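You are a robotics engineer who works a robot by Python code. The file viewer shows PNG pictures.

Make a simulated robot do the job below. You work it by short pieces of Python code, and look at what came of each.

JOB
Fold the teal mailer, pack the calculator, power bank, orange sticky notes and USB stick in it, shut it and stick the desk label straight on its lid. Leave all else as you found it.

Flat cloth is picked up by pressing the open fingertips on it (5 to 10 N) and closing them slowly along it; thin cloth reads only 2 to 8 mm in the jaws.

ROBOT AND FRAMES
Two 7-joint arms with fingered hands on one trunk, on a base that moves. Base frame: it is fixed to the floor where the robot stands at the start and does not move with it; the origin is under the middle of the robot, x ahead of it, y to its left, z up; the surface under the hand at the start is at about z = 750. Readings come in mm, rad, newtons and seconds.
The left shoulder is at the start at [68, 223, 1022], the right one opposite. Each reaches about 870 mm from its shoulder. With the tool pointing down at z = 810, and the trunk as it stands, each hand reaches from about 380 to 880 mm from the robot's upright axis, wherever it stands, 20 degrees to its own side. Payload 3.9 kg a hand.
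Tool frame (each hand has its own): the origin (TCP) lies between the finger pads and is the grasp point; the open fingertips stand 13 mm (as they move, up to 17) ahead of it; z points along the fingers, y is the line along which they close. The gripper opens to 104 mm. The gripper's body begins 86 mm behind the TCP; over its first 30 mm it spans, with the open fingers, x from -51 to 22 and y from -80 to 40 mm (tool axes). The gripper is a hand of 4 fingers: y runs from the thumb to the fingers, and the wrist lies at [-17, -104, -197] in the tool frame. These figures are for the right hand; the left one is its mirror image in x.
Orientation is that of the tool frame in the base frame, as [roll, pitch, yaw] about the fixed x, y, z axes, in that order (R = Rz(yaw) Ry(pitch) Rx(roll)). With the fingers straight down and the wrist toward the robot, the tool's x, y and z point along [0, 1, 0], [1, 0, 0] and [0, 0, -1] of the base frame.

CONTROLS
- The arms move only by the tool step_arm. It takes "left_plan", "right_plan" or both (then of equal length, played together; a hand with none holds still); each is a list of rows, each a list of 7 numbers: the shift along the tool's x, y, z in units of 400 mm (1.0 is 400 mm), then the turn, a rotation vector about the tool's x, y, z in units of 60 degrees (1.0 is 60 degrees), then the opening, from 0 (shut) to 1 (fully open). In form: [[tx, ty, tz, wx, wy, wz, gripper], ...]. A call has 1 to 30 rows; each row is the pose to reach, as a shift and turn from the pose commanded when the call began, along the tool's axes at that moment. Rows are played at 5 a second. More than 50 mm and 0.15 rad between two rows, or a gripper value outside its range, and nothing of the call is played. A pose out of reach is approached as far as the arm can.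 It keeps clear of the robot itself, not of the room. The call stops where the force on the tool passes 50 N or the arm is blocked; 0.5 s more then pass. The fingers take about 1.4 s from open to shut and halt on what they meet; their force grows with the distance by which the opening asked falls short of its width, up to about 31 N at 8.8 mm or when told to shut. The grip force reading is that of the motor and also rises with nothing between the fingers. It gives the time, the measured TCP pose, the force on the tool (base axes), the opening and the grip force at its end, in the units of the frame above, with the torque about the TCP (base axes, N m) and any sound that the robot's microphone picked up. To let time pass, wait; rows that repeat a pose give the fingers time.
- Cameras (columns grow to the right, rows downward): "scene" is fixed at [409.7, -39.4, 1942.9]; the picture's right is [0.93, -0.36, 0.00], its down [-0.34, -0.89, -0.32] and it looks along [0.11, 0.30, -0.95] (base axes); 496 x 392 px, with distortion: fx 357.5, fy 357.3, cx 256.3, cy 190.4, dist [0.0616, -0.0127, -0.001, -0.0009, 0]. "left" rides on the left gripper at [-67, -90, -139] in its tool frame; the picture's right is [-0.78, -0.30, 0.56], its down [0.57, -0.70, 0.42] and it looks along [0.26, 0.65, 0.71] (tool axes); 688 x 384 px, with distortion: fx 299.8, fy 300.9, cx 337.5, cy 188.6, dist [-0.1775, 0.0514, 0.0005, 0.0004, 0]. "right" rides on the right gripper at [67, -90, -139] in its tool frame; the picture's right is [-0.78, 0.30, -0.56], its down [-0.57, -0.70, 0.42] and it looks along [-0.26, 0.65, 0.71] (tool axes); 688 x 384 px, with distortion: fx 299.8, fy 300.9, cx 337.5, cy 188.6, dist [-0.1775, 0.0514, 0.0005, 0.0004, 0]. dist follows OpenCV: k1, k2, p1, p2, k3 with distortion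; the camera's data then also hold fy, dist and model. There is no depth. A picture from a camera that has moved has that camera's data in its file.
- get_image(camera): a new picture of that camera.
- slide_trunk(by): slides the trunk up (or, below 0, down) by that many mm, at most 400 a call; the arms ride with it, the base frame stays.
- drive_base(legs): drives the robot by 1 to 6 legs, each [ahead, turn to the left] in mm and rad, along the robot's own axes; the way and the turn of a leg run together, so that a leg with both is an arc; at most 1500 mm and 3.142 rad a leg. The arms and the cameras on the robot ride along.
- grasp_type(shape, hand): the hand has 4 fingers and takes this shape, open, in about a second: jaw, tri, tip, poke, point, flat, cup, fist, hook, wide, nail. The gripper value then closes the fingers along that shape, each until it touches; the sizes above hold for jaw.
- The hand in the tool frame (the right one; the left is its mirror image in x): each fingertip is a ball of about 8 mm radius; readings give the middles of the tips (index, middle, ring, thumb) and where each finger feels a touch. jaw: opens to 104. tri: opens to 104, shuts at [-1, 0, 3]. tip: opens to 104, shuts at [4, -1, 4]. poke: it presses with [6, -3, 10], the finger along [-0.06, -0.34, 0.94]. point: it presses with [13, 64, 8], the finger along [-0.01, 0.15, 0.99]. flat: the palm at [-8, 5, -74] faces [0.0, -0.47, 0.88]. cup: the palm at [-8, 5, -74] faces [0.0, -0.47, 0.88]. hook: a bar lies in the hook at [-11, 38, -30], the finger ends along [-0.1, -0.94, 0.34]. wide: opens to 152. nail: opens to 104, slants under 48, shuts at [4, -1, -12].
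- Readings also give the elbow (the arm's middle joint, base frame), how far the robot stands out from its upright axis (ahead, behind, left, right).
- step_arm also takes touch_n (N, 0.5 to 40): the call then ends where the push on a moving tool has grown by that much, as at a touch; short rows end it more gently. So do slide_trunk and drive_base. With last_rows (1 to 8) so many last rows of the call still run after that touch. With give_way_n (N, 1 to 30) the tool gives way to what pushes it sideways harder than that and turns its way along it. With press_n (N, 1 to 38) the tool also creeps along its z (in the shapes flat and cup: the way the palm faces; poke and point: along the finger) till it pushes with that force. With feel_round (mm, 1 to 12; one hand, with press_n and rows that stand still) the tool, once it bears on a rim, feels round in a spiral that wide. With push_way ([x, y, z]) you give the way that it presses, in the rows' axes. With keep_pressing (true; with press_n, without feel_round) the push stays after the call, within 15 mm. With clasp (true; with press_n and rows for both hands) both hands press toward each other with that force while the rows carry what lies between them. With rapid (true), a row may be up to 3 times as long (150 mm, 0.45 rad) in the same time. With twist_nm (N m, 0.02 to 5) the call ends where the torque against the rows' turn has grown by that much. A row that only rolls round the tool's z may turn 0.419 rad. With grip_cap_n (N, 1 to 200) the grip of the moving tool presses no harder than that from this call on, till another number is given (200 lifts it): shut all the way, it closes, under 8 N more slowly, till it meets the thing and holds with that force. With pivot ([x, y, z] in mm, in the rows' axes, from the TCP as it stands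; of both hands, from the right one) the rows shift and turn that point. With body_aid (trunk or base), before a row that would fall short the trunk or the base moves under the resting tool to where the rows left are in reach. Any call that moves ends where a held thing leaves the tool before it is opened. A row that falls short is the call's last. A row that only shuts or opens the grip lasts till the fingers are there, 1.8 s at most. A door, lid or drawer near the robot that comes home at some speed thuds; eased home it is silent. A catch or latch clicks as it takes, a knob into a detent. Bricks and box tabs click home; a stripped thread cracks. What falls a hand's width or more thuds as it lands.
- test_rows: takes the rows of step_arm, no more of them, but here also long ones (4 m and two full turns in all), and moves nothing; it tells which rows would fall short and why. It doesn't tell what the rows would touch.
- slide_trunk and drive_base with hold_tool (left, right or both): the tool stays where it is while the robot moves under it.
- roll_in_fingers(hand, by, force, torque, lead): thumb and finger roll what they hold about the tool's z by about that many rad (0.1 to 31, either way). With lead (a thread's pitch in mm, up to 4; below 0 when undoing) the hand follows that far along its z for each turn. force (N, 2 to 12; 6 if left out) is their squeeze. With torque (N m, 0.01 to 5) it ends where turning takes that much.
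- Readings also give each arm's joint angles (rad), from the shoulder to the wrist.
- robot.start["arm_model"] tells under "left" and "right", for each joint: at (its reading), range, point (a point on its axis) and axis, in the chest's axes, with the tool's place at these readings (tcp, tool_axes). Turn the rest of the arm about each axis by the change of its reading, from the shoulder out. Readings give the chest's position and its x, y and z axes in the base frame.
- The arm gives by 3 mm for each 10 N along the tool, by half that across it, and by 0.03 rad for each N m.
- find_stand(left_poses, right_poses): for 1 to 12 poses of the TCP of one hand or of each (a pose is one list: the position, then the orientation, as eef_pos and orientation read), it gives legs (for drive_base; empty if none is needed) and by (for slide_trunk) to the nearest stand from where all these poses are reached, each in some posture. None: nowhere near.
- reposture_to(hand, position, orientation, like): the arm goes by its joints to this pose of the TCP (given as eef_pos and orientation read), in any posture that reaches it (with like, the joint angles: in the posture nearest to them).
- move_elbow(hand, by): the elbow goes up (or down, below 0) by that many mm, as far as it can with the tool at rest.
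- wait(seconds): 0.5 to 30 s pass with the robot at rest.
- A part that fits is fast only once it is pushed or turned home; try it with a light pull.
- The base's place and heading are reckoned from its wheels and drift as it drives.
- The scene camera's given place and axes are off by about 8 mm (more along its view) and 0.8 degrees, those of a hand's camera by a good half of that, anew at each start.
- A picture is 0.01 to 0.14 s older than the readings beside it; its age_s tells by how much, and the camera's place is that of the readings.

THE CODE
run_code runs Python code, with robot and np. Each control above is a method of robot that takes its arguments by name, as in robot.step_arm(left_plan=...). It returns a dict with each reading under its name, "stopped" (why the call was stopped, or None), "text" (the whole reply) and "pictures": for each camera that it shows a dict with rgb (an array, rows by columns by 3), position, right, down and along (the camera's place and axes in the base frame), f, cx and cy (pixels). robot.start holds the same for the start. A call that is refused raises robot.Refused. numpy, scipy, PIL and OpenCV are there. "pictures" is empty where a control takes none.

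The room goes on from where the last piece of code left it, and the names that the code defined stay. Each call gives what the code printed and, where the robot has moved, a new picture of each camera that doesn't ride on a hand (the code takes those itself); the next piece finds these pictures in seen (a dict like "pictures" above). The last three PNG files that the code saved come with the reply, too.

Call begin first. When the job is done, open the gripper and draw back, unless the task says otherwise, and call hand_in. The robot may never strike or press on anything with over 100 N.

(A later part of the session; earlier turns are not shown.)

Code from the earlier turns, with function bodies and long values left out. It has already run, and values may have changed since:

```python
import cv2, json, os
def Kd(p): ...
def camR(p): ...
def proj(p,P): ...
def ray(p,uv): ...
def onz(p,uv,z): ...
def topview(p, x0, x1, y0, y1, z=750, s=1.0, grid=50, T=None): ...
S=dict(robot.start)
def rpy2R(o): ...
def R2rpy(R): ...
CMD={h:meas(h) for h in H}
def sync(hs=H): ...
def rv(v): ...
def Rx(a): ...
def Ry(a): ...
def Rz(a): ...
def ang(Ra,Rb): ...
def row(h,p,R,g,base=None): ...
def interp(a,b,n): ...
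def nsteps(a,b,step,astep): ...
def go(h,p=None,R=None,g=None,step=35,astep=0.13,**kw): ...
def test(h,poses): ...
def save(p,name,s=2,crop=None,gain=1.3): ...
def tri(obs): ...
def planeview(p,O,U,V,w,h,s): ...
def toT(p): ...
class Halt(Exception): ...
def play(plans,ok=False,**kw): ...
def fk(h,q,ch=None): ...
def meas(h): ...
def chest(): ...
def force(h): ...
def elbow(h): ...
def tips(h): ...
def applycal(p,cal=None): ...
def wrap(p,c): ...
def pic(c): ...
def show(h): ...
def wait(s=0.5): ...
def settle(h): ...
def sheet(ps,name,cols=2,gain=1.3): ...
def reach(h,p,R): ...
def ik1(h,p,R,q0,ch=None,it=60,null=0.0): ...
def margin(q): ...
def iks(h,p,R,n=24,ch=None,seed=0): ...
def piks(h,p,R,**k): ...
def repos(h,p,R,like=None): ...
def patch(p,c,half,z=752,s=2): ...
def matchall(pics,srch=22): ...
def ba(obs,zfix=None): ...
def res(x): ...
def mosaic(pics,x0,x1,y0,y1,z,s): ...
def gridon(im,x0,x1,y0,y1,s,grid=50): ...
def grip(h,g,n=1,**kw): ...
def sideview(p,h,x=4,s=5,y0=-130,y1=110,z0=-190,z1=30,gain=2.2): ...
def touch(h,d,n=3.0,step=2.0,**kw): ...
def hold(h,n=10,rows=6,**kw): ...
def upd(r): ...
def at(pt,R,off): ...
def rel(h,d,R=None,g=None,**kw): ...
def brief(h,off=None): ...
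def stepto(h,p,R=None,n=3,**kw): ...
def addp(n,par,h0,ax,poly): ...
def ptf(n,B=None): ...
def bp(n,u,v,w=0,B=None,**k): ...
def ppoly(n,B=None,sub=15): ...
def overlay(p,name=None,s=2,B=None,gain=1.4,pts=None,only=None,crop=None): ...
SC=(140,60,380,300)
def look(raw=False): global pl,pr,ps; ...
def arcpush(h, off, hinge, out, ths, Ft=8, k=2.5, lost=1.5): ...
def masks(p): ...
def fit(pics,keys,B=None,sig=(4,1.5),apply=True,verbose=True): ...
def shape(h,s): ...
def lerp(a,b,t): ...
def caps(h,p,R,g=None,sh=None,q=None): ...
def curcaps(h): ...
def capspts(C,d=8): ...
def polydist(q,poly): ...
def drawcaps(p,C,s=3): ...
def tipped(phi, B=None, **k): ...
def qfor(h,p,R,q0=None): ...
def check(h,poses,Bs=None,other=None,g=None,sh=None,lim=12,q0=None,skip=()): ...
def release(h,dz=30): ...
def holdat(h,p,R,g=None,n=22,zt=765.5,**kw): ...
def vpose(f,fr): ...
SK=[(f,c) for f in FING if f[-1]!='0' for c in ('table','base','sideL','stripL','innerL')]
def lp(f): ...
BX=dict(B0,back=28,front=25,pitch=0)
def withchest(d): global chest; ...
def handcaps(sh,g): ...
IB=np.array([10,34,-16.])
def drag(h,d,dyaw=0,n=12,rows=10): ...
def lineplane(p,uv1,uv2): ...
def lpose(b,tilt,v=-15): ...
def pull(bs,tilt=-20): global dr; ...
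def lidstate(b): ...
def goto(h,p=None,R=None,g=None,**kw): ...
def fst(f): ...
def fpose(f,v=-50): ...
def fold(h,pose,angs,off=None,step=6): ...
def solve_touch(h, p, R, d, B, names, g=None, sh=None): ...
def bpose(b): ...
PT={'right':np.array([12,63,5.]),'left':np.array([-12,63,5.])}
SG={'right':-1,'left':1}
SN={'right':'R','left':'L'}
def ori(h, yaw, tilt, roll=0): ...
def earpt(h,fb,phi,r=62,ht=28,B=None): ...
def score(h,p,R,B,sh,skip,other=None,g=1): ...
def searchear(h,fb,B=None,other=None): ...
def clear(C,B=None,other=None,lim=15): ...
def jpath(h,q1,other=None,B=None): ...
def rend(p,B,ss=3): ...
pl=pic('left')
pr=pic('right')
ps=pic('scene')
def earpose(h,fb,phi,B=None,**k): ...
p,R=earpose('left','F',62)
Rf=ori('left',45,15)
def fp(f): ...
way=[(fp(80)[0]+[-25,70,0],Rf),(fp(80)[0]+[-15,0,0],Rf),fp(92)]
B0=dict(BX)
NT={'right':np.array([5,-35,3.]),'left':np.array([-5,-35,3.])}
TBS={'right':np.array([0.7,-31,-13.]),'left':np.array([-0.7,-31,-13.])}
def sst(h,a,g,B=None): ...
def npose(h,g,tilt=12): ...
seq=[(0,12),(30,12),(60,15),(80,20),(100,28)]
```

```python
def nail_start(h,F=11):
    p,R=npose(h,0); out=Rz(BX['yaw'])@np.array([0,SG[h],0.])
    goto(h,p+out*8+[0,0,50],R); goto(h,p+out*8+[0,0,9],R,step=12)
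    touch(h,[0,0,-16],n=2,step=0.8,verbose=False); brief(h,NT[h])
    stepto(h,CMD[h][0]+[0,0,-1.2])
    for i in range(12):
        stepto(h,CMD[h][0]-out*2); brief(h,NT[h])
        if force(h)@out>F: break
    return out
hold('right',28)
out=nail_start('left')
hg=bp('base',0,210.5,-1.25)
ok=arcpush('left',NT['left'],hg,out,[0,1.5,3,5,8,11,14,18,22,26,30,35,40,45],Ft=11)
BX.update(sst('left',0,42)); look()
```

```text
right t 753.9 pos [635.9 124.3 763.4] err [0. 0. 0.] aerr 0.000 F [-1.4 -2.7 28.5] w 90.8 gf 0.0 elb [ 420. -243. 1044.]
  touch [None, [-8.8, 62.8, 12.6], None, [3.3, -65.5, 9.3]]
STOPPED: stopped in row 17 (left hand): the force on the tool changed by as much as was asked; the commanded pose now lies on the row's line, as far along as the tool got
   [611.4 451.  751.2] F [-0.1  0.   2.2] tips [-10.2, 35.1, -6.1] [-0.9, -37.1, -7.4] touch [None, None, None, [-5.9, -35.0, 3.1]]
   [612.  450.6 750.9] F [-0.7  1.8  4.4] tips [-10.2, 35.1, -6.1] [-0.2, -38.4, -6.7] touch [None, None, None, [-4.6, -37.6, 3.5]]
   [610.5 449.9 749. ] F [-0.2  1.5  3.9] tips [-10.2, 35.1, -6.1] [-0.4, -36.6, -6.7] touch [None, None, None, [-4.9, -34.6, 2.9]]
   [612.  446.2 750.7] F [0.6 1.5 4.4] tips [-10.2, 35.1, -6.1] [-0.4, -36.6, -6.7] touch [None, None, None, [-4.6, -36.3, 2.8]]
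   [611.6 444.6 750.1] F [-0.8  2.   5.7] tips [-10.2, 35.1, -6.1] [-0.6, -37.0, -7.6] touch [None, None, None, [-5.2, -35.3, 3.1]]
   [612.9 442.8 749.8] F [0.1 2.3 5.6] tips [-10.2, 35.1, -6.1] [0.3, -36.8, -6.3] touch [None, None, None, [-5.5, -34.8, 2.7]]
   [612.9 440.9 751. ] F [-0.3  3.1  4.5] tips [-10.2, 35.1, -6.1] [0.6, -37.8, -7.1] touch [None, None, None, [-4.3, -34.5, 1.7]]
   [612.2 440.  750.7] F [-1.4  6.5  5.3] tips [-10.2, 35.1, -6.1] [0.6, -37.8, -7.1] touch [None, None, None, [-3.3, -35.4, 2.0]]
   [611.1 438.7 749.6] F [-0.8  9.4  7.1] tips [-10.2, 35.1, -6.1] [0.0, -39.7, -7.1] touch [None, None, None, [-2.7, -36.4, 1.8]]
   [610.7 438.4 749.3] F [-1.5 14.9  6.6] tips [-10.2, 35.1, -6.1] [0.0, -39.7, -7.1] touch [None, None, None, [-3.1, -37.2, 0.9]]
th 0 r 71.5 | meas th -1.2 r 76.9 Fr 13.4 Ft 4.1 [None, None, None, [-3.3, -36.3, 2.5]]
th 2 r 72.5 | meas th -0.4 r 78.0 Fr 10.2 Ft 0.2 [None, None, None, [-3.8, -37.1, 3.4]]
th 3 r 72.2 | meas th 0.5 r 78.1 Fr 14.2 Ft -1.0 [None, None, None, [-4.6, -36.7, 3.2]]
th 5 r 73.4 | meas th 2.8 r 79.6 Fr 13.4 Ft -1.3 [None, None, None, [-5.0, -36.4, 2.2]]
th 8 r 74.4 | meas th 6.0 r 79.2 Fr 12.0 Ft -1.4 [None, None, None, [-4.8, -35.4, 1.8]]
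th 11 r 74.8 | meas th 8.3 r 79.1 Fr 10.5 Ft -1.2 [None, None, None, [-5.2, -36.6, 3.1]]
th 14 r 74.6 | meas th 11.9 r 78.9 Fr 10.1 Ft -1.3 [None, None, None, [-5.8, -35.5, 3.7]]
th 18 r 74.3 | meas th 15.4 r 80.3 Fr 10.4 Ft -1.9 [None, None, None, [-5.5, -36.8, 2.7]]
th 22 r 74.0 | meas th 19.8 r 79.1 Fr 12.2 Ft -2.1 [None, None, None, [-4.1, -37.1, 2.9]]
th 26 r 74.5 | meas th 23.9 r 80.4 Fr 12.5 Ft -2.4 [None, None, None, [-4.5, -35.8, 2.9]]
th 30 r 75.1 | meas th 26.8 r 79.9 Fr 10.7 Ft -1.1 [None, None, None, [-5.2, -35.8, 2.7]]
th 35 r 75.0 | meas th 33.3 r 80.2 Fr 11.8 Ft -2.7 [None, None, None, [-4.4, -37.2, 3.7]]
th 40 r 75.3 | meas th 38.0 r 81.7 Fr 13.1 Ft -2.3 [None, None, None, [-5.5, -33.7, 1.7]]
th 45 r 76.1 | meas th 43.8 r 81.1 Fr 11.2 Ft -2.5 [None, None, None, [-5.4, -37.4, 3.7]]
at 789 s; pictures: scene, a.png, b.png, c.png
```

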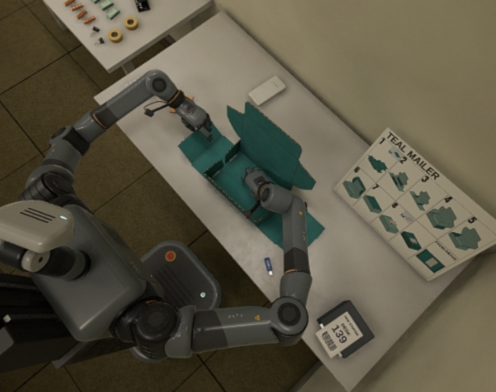

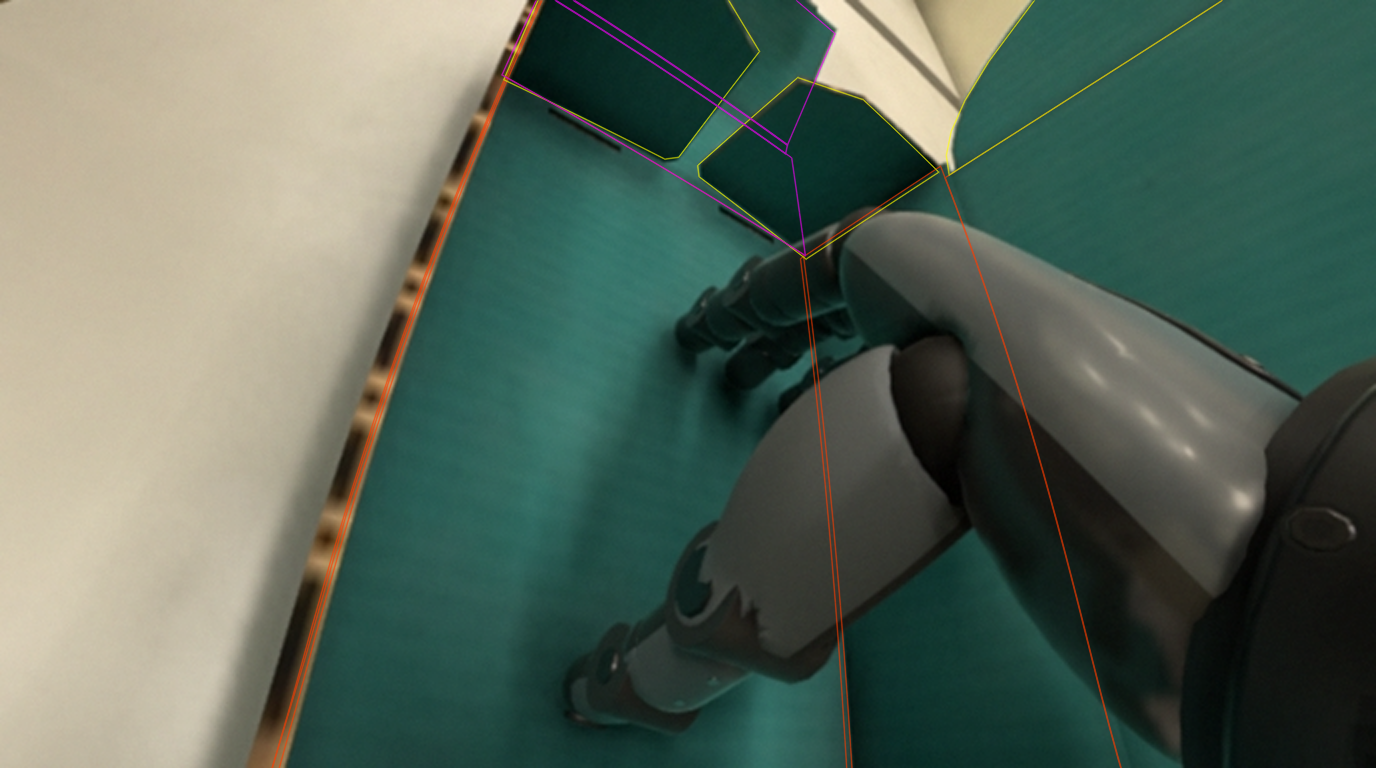

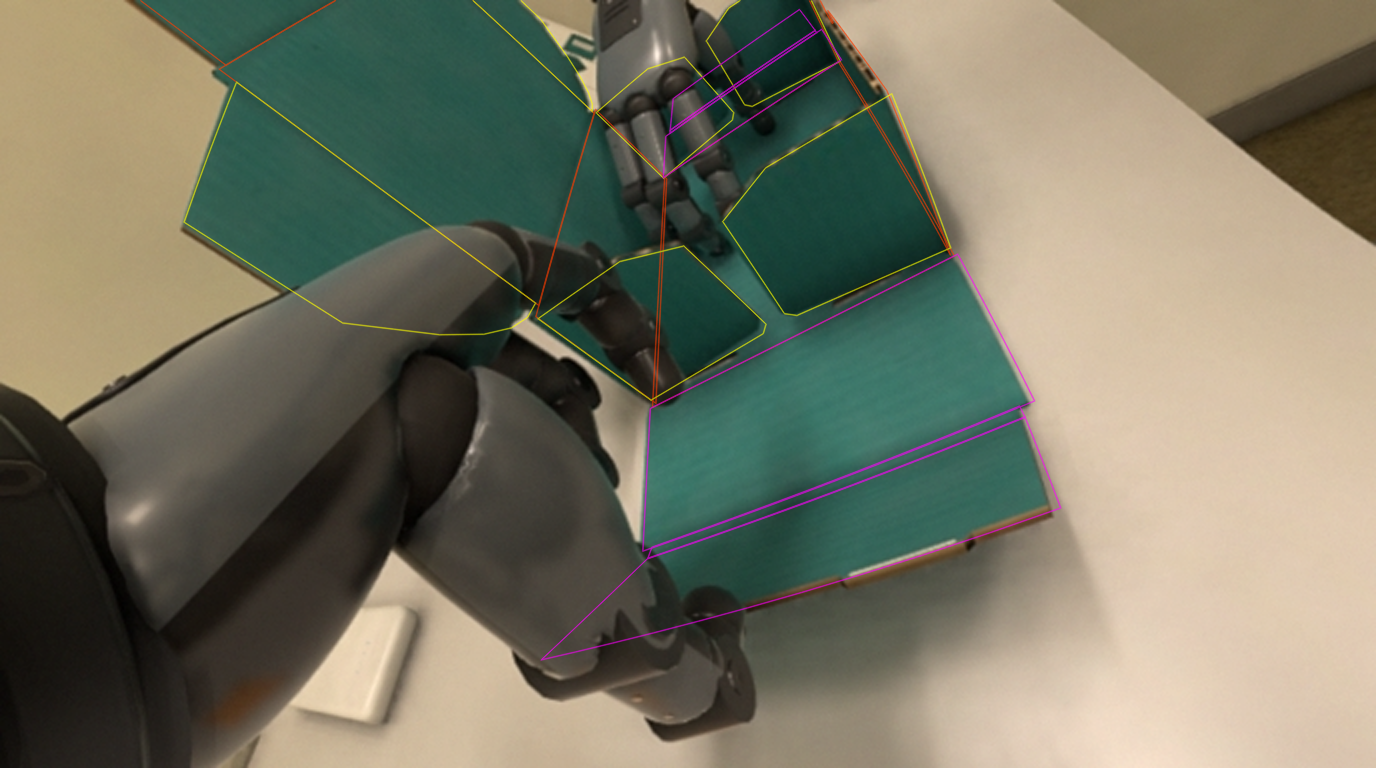

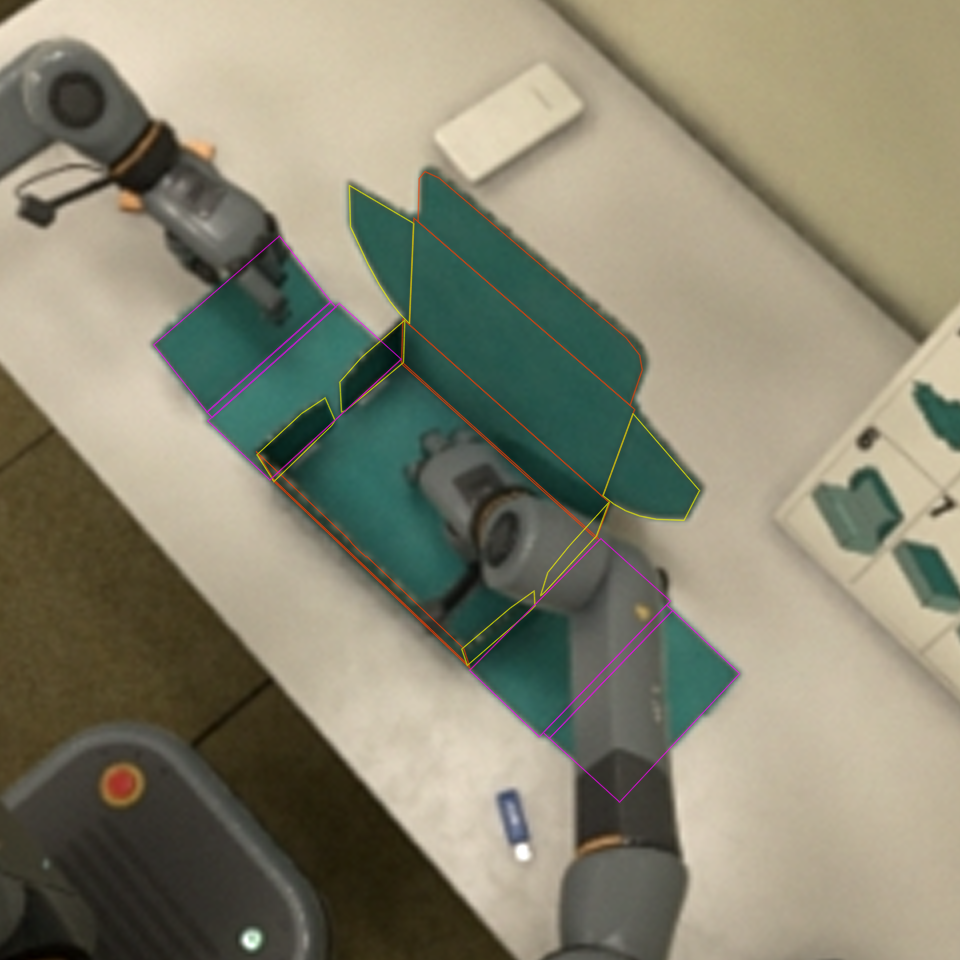

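```python
import inspect
print(BX); print(hg,out); print(NT,TBS,PT,IB)
look()
```

```text
{'x': 633, 'y': 151.8, 'yaw': 4.3, 'z': 752.5, 'front': 85.5, 'back': 85, 'lid': np.float64(-0.1972004114664126), 'tuck': 1, 'earFL': 90, 'earBL': 89, 'sideL': 0, 'stripL': 21.0, 'innerL': 21.0, 'dustL': 0.0, 'earFR': 85, 'earBR': 87, 'sideR': 0.0, 'stripR': 0.0, 'innerR': 0.0, 'dustR': 0.0, 'pitch': 0}
[617.217 361.707 751.25 ] [-0.075  0.997  0.   ]
{'right': array([  5., -35.,   3.]), 'left': array([ -5., -35.,   3.])} {'right': array([  0.7, -31. , -13. ]), 'left': array([ -0.7, -31. , -13. ])} {'right': array([12., 63.,  5.]), 'left': array([-12.,  63.,   5.])} [ 10.  34. -16.]
at 791 s; pictures: a.png, b.png, c.png
```

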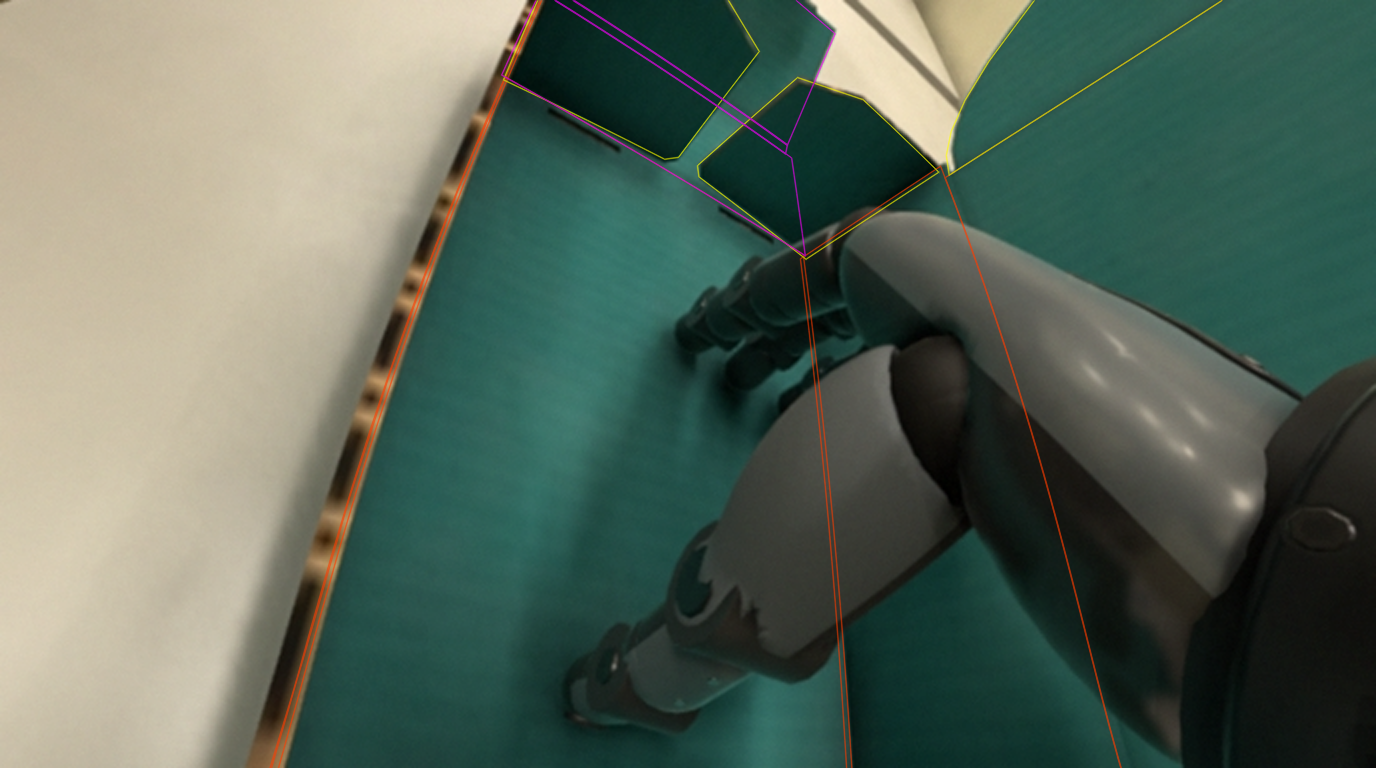

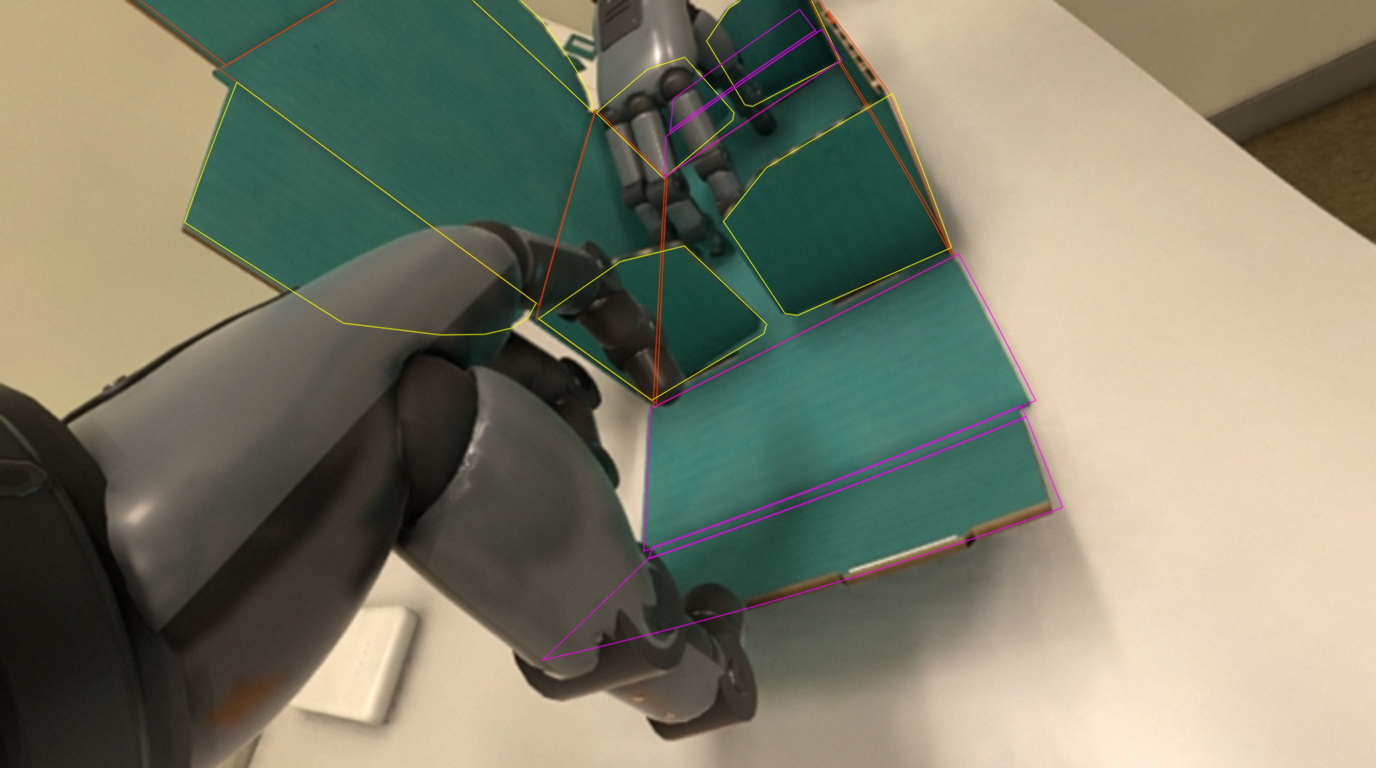

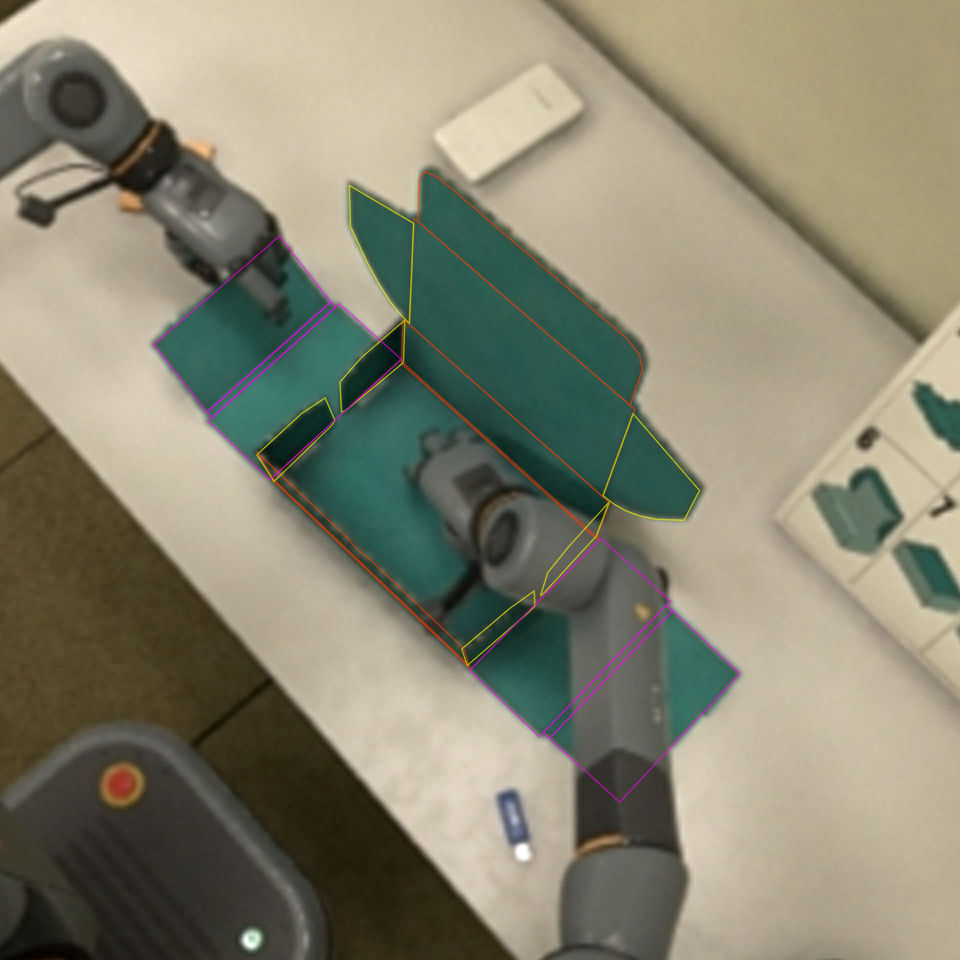

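```python
h='left'
brief(h,NT[h]); show('right')
angs=[50,60,70,80,90,100,110,120]
check(h,[npose(h,g) for g in angs],[sst(h,0,g) for g in angs],curcaps('right'),g=0.55)
ok=arcpush('left',NT['left'],hg,out,[49,54,59,64,69,74],Ft=11)
look()
```

```text
[613.5 420.1 807.4] F [-1.9  9.6  6.1] tips [-10.2, 35.1, -6.1] [-0.8, -38.9, -7.1] touch [None, None, None, [-5.4, -37.4, 3.7]]
right t 788.4 pos [635.9 123.3 763.6] err [-0.  -0.9  0.2] aerr 0.005 F [-0.1 -2.  28.1] w 91.2 gf 0.2 elb [ 420. -244. 1046.]
0 [629. 384. 824.] ik 0 m 0.71 [(0, 'thumb2', 'innerL')]
1 [629. 373. 832.] ik 0 m 0.78 [(0, 'thumb2', 'innerL')]
2 [630. 360. 839.] ik 0 m 0.84 [(0, 'thumb2', 'innerL')]
3 [631. 347. 843.] ik 0 m 0.90 [(0, 'thumb2', 'innerL')]
4 [632. 333. 844.] ik 0 m 0.88 [(0, 'thumb2', 'innerL')]
5 [633. 319. 844.] ik 0 m 0.87 [(0, 'thumb2', 'innerL')]
6 [634. 306. 841.] ik 0 m 0.86 [(0, 'thumb2', 'innerL')]
7 [635. 293. 835.] ik 0 m 0.85 [(0, 'thumb2', 'innerL')]
th 49 r 76.1 | meas th 47.7 r 81.3 Fr 11.1 Ft -1.9 [None, None, None, [-4.6, -36.5, 2.8]]
th 54 r 76.2 | meas th 53.3 r 80.4 Fr 12.0 Ft -1.9 [None, None, None, [-4.3, -35.5, 2.6]]
th 59 r 76.6 | meas th 57.2 r 81.8 Fr 10.6 Ft -2.0 [None, None, None, [-4.7, -36.1, 3.5]]
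th 64 r 76.4 | meas th 63.7 r 81.8 Fr 10.6 Ft -0.7 [None, None, None, [-6.3, -35.5, 3.6]]
th 69 r 76.2 | meas th 68.3 r 81.0 Fr 11.9 Ft -1.6 [None, None, None, [-4.7, -36.0, 3.2]]
th 74 r 76.6 | meas th 72.8 r 81.0 Fr 11.2 Ft -2.4 [None, None, None, [-5.2, -35.9, 3.1]]
at 800 s; pictures: scene, a.png, b.png, c.png
```

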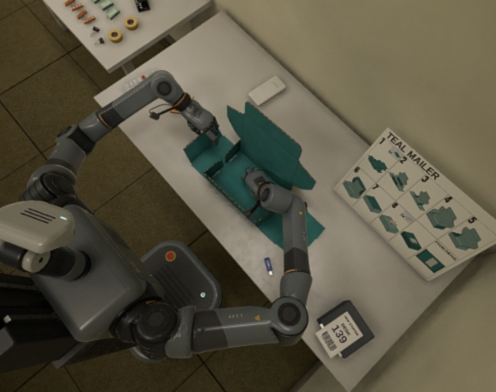

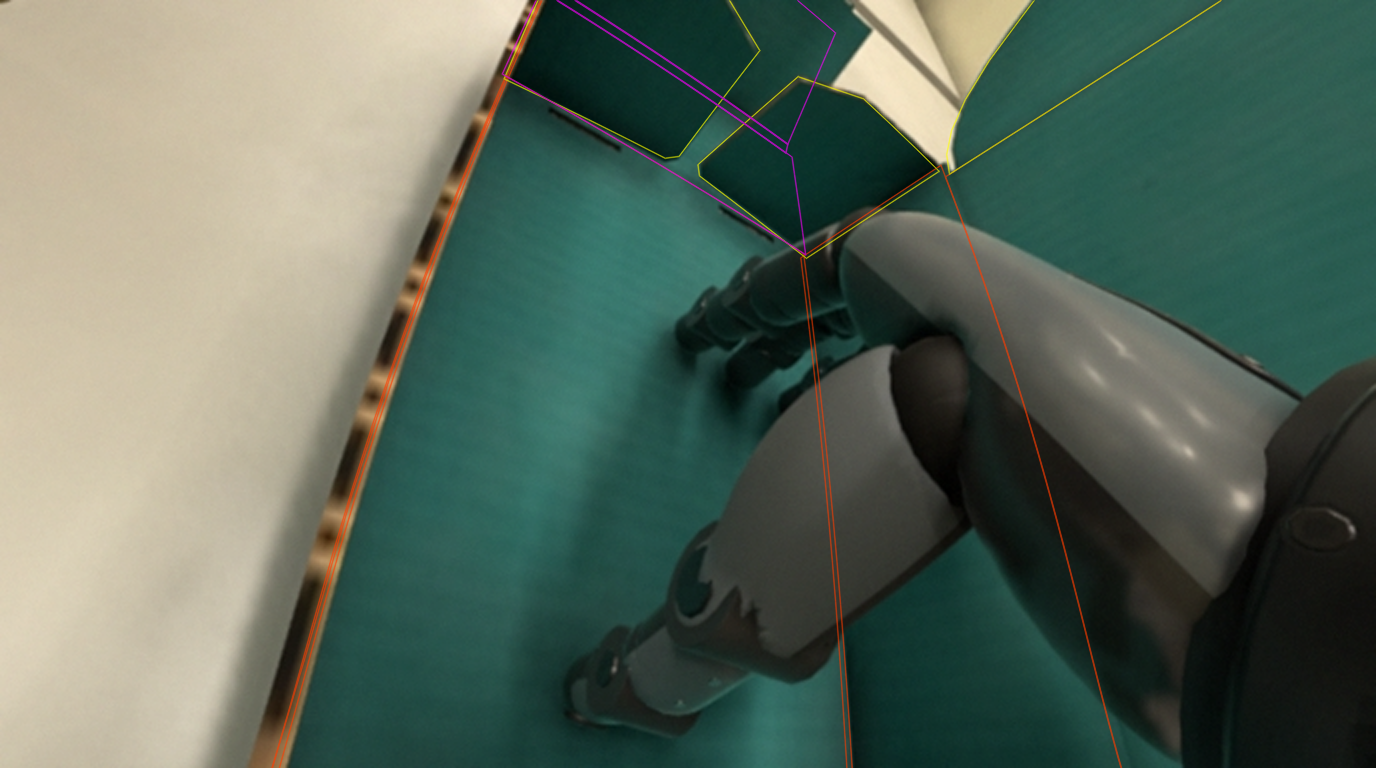

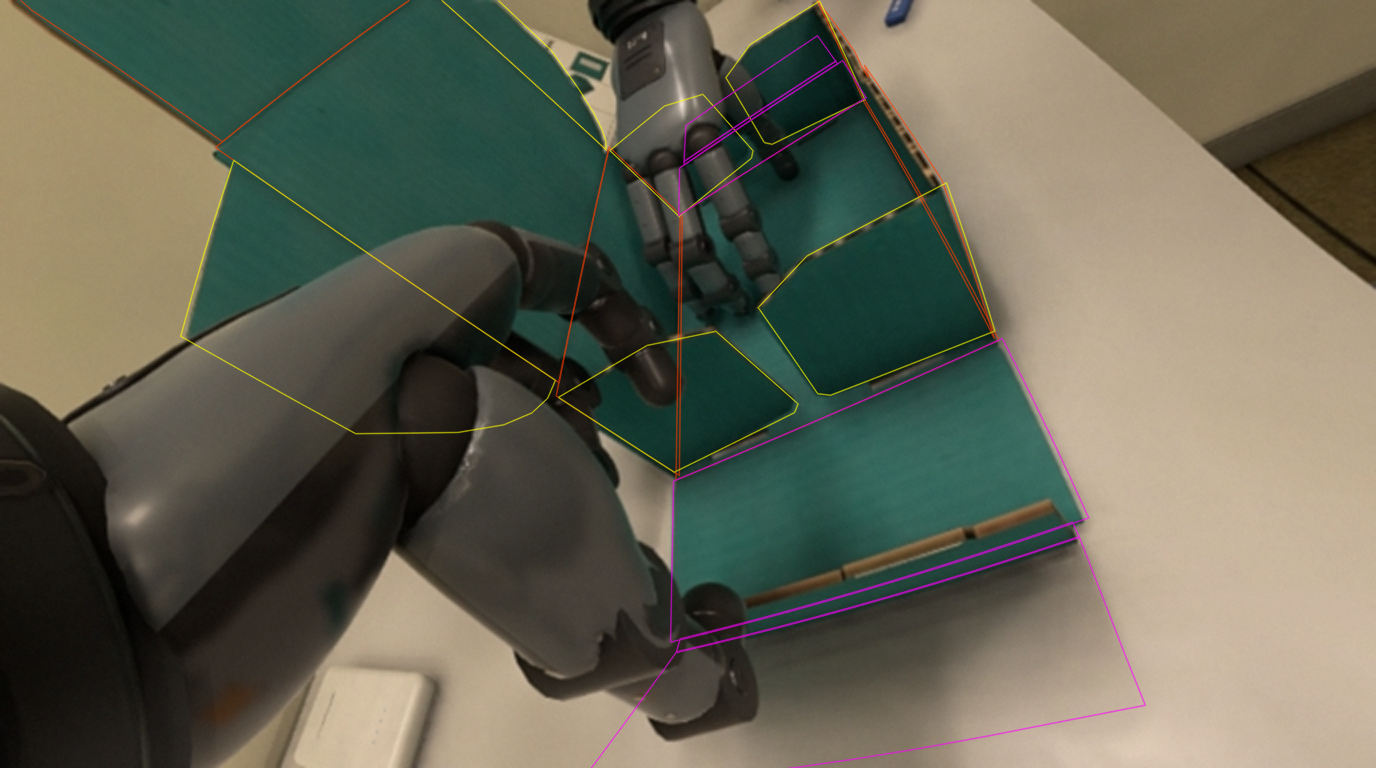

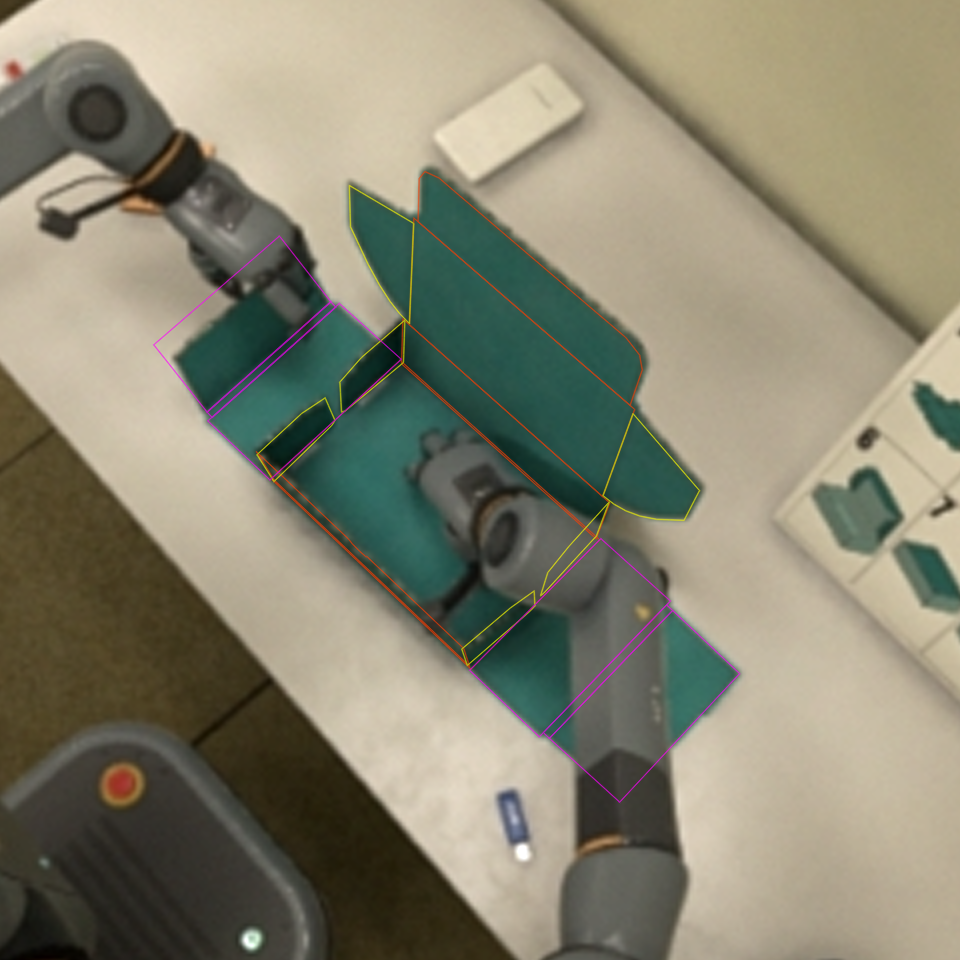

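```python
ok=arcpush('left',NT['left'],hg,out,[79,84,89,94,99,104],Ft=11)
if ok:
    ok=arcpush('left',NT['left'],hg,out,[96,88,80,72,64,56,50],Ft=8,lost=0.5)
look()
```

```text
th 79 r 76.6 | meas th 77.7 r 80.0 Fr 10.9 Ft -0.7 [None, None, None, [-4.6, -34.7, 2.9]]
th 84 r 76.5 | meas th 83.0 r 79.6 Fr 9.6 Ft -0.2 [None, None, None, [-4.9, -34.1, 3.5]]
th 89 r 76.0 | meas th 88.2 r 80.0 Fr 10.0 Ft -2.2 [None, None, None, [-5.7, -33.9, 2.2]]
th 94 r 75.6 | meas th 92.2 r 79.2 Fr 9.2 Ft -1.3 [None, None, None, [-5.5, -33.8, 2.2]]
th 99 r 74.9 | meas th 97.2 r 79.0 Fr 9.3 Ft -1.5 [None, None, None, [-4.3, -34.9, 1.8]]
th 104 r 74.2 | meas th 102.3 r 77.9 Fr 9.1 Ft -1.5 [None, None, None, [-5.6, -34.8, 0.6]]
th 96 r 74.2 | meas th 95.3 r 78.4 Fr 10.5 Ft -0.9 [None, None, None, [-3.3, -37.9, 2.1]]
th 88 r 75.2 | meas th 87.2 r 79.1 Fr 7.7 Ft -1.7 [None, None, None, [-4.7, -42.3, 1.4]]
th 80 r 75.0 | meas th 78.4 r 77.6 Fr 9.1 Ft -1.4 [None, None, None, [-4.7, -42.3, 3.1]]
th 72 r 75.5 | meas th 70.0 r 76.6 Fr 4.5 Ft -0.3 [None, None, None, [-5.0, -45.2, 2.3]]
th 64 r 74.1 | meas th 63.0 r 75.9 Fr 4.9 Ft -1.0 [None, None, None, [-5.0, -44.2, 1.2]]
th 56 r 72.9 | meas th 55.0 r 73.7 Fr 3.0 Ft -0.9 [None, None, None, [-3.8, -45.5, 0.6]]
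th 50 r 71.4 | meas th 49.0 r 70.5 Fr -0.3 Ft -0.5 None
lost
at 815 s; pictures: scene, a.png, b.png, c.png
```

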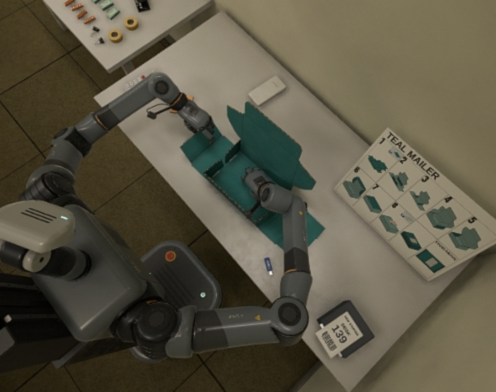

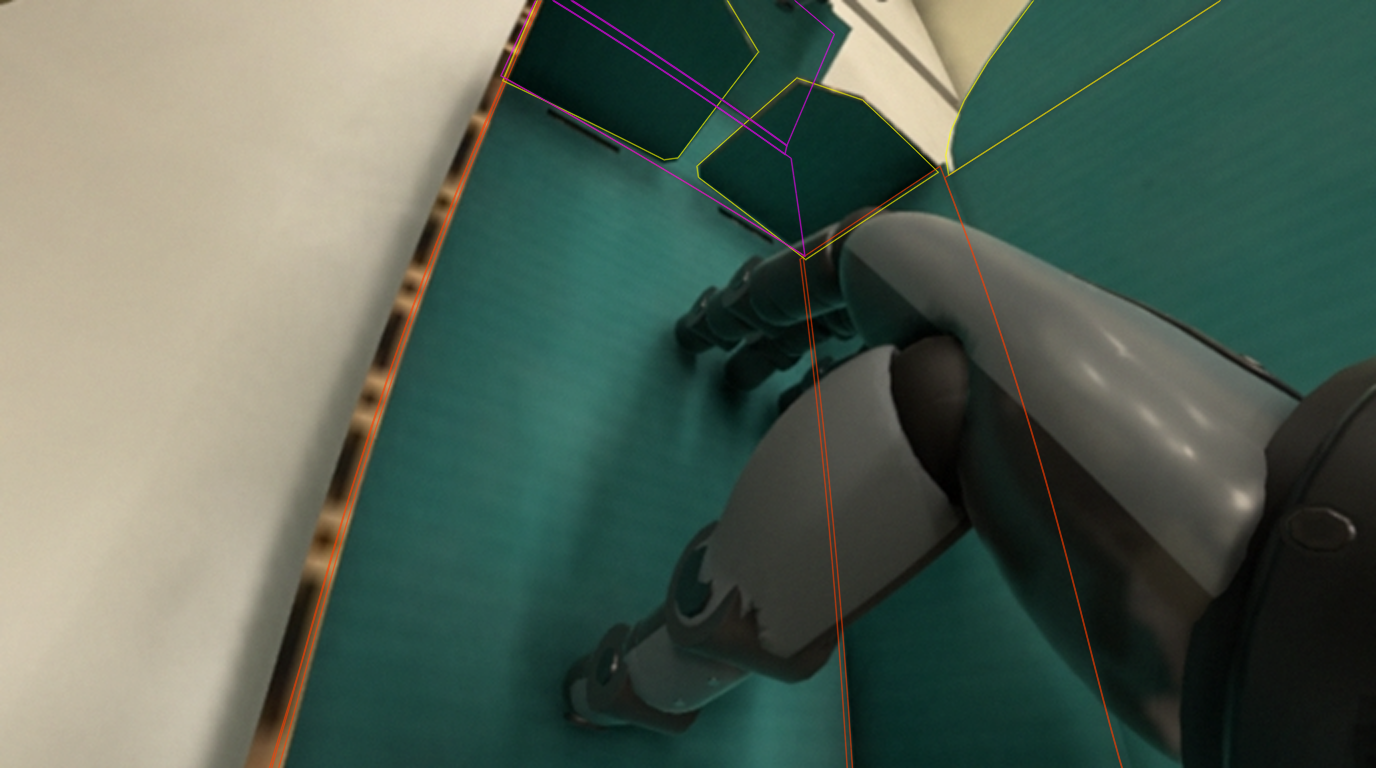

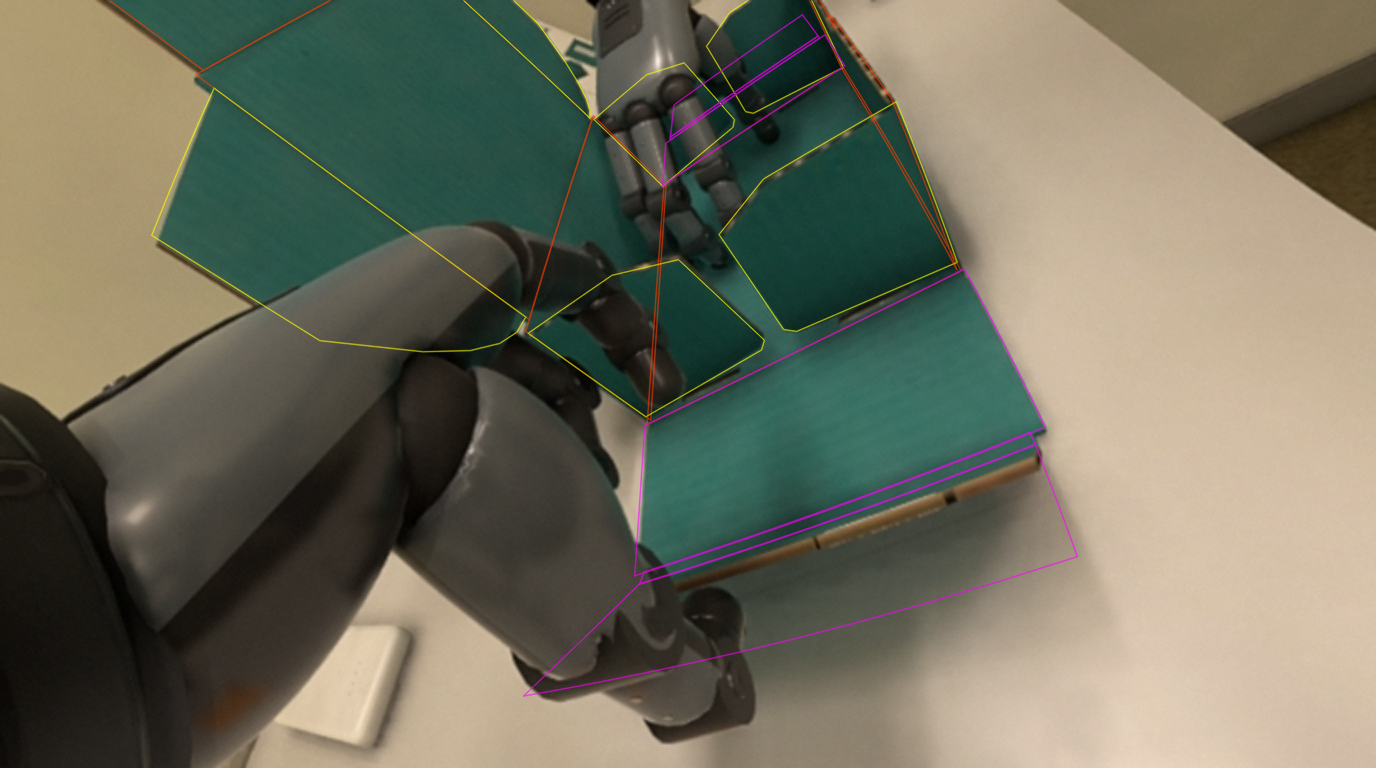

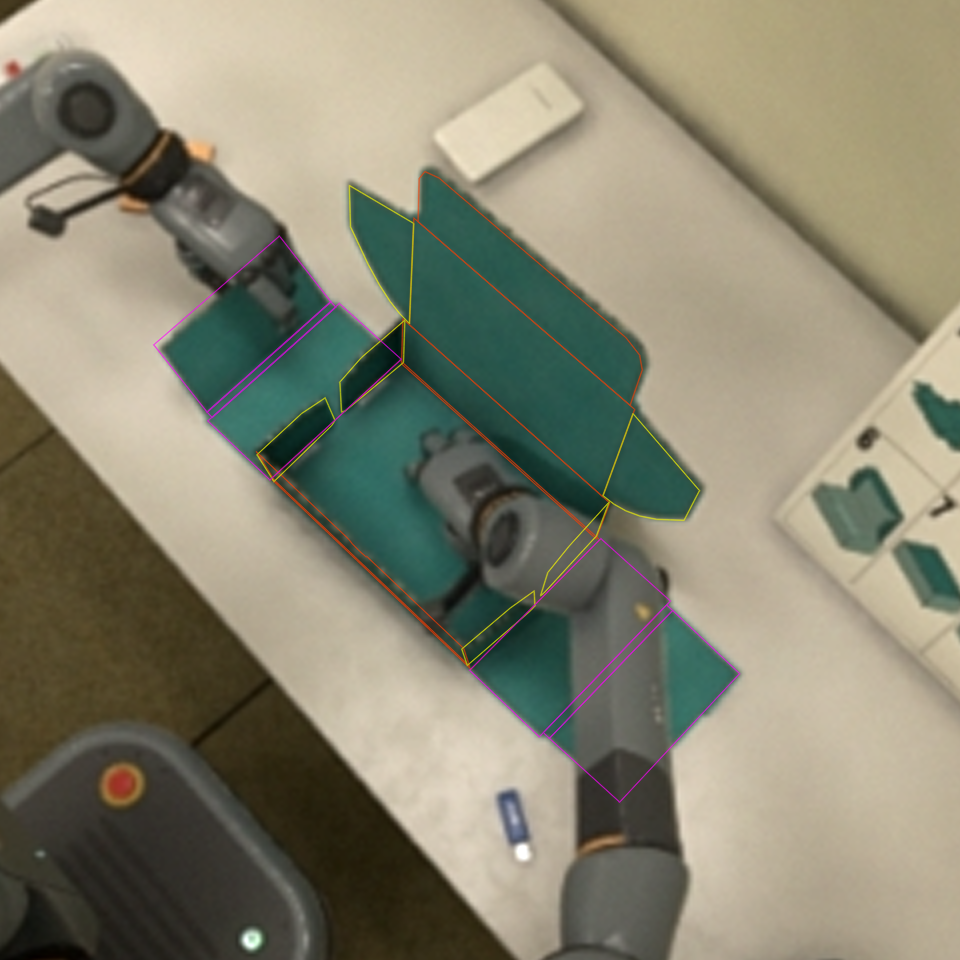

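```python
h='left'
sync([h]); rel(h,out*14+np.array([0,0,2.]),step=8,verbose=False); wait(0.5)
shape(h,'jaw'); sync([h]); show(h)
rel(h,[0,0,30],step=15,verbose=False); wait(0.5)
look()
# fit gamma
def fitg(pics,h,a0,g0):
    best=None
    ms=[masks(p) for p in pics]
    def cost(a,g):
        Bx=sst(h,a,g,BX)
        return sum(((cv2.GaussianBlur((rend(p,Bx)-m)*v,(0,0),1.5)*(2.0 if p['name']=='scene' else 1))**2).sum() for p,(m,v) in zip(pics,ms))
    from scipy.optimize import minimize
    r=minimize(lambda x:cost(*x),[a0,g0],method='Nelder-Mead',options=dict(initial_simplex=[[a0,g0],[a0+4,g0],[a0,g0+6]],xatol=0.2,fatol=1e9,maxiter=60))
    return r.x
a,g=fitg([pl,pr,ps],h,0,56); print(a,g); BX.update(sst(h,a,g,BX))
overlay(pr,'a.png'); overlay(pl,'b.png'); overlay(ps,'c.png',s=4,crop=SC)
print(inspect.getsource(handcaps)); print(SK.keys())
```

```text
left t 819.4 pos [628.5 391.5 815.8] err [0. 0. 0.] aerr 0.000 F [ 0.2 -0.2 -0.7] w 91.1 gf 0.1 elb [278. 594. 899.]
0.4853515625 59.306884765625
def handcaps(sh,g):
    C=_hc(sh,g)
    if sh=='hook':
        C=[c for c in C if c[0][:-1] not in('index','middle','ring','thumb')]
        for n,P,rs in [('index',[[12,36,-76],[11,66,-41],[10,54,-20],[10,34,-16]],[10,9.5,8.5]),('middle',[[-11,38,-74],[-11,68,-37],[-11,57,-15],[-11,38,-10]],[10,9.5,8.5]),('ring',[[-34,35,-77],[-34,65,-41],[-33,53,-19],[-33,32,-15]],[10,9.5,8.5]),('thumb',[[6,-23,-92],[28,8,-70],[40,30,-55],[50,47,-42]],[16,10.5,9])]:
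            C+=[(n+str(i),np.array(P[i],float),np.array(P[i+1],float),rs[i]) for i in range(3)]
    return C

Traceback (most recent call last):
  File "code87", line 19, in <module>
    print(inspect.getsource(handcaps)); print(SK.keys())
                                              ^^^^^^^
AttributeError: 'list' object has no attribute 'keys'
at 822 s; pictures: scene, a.png, b.png, c.png
```

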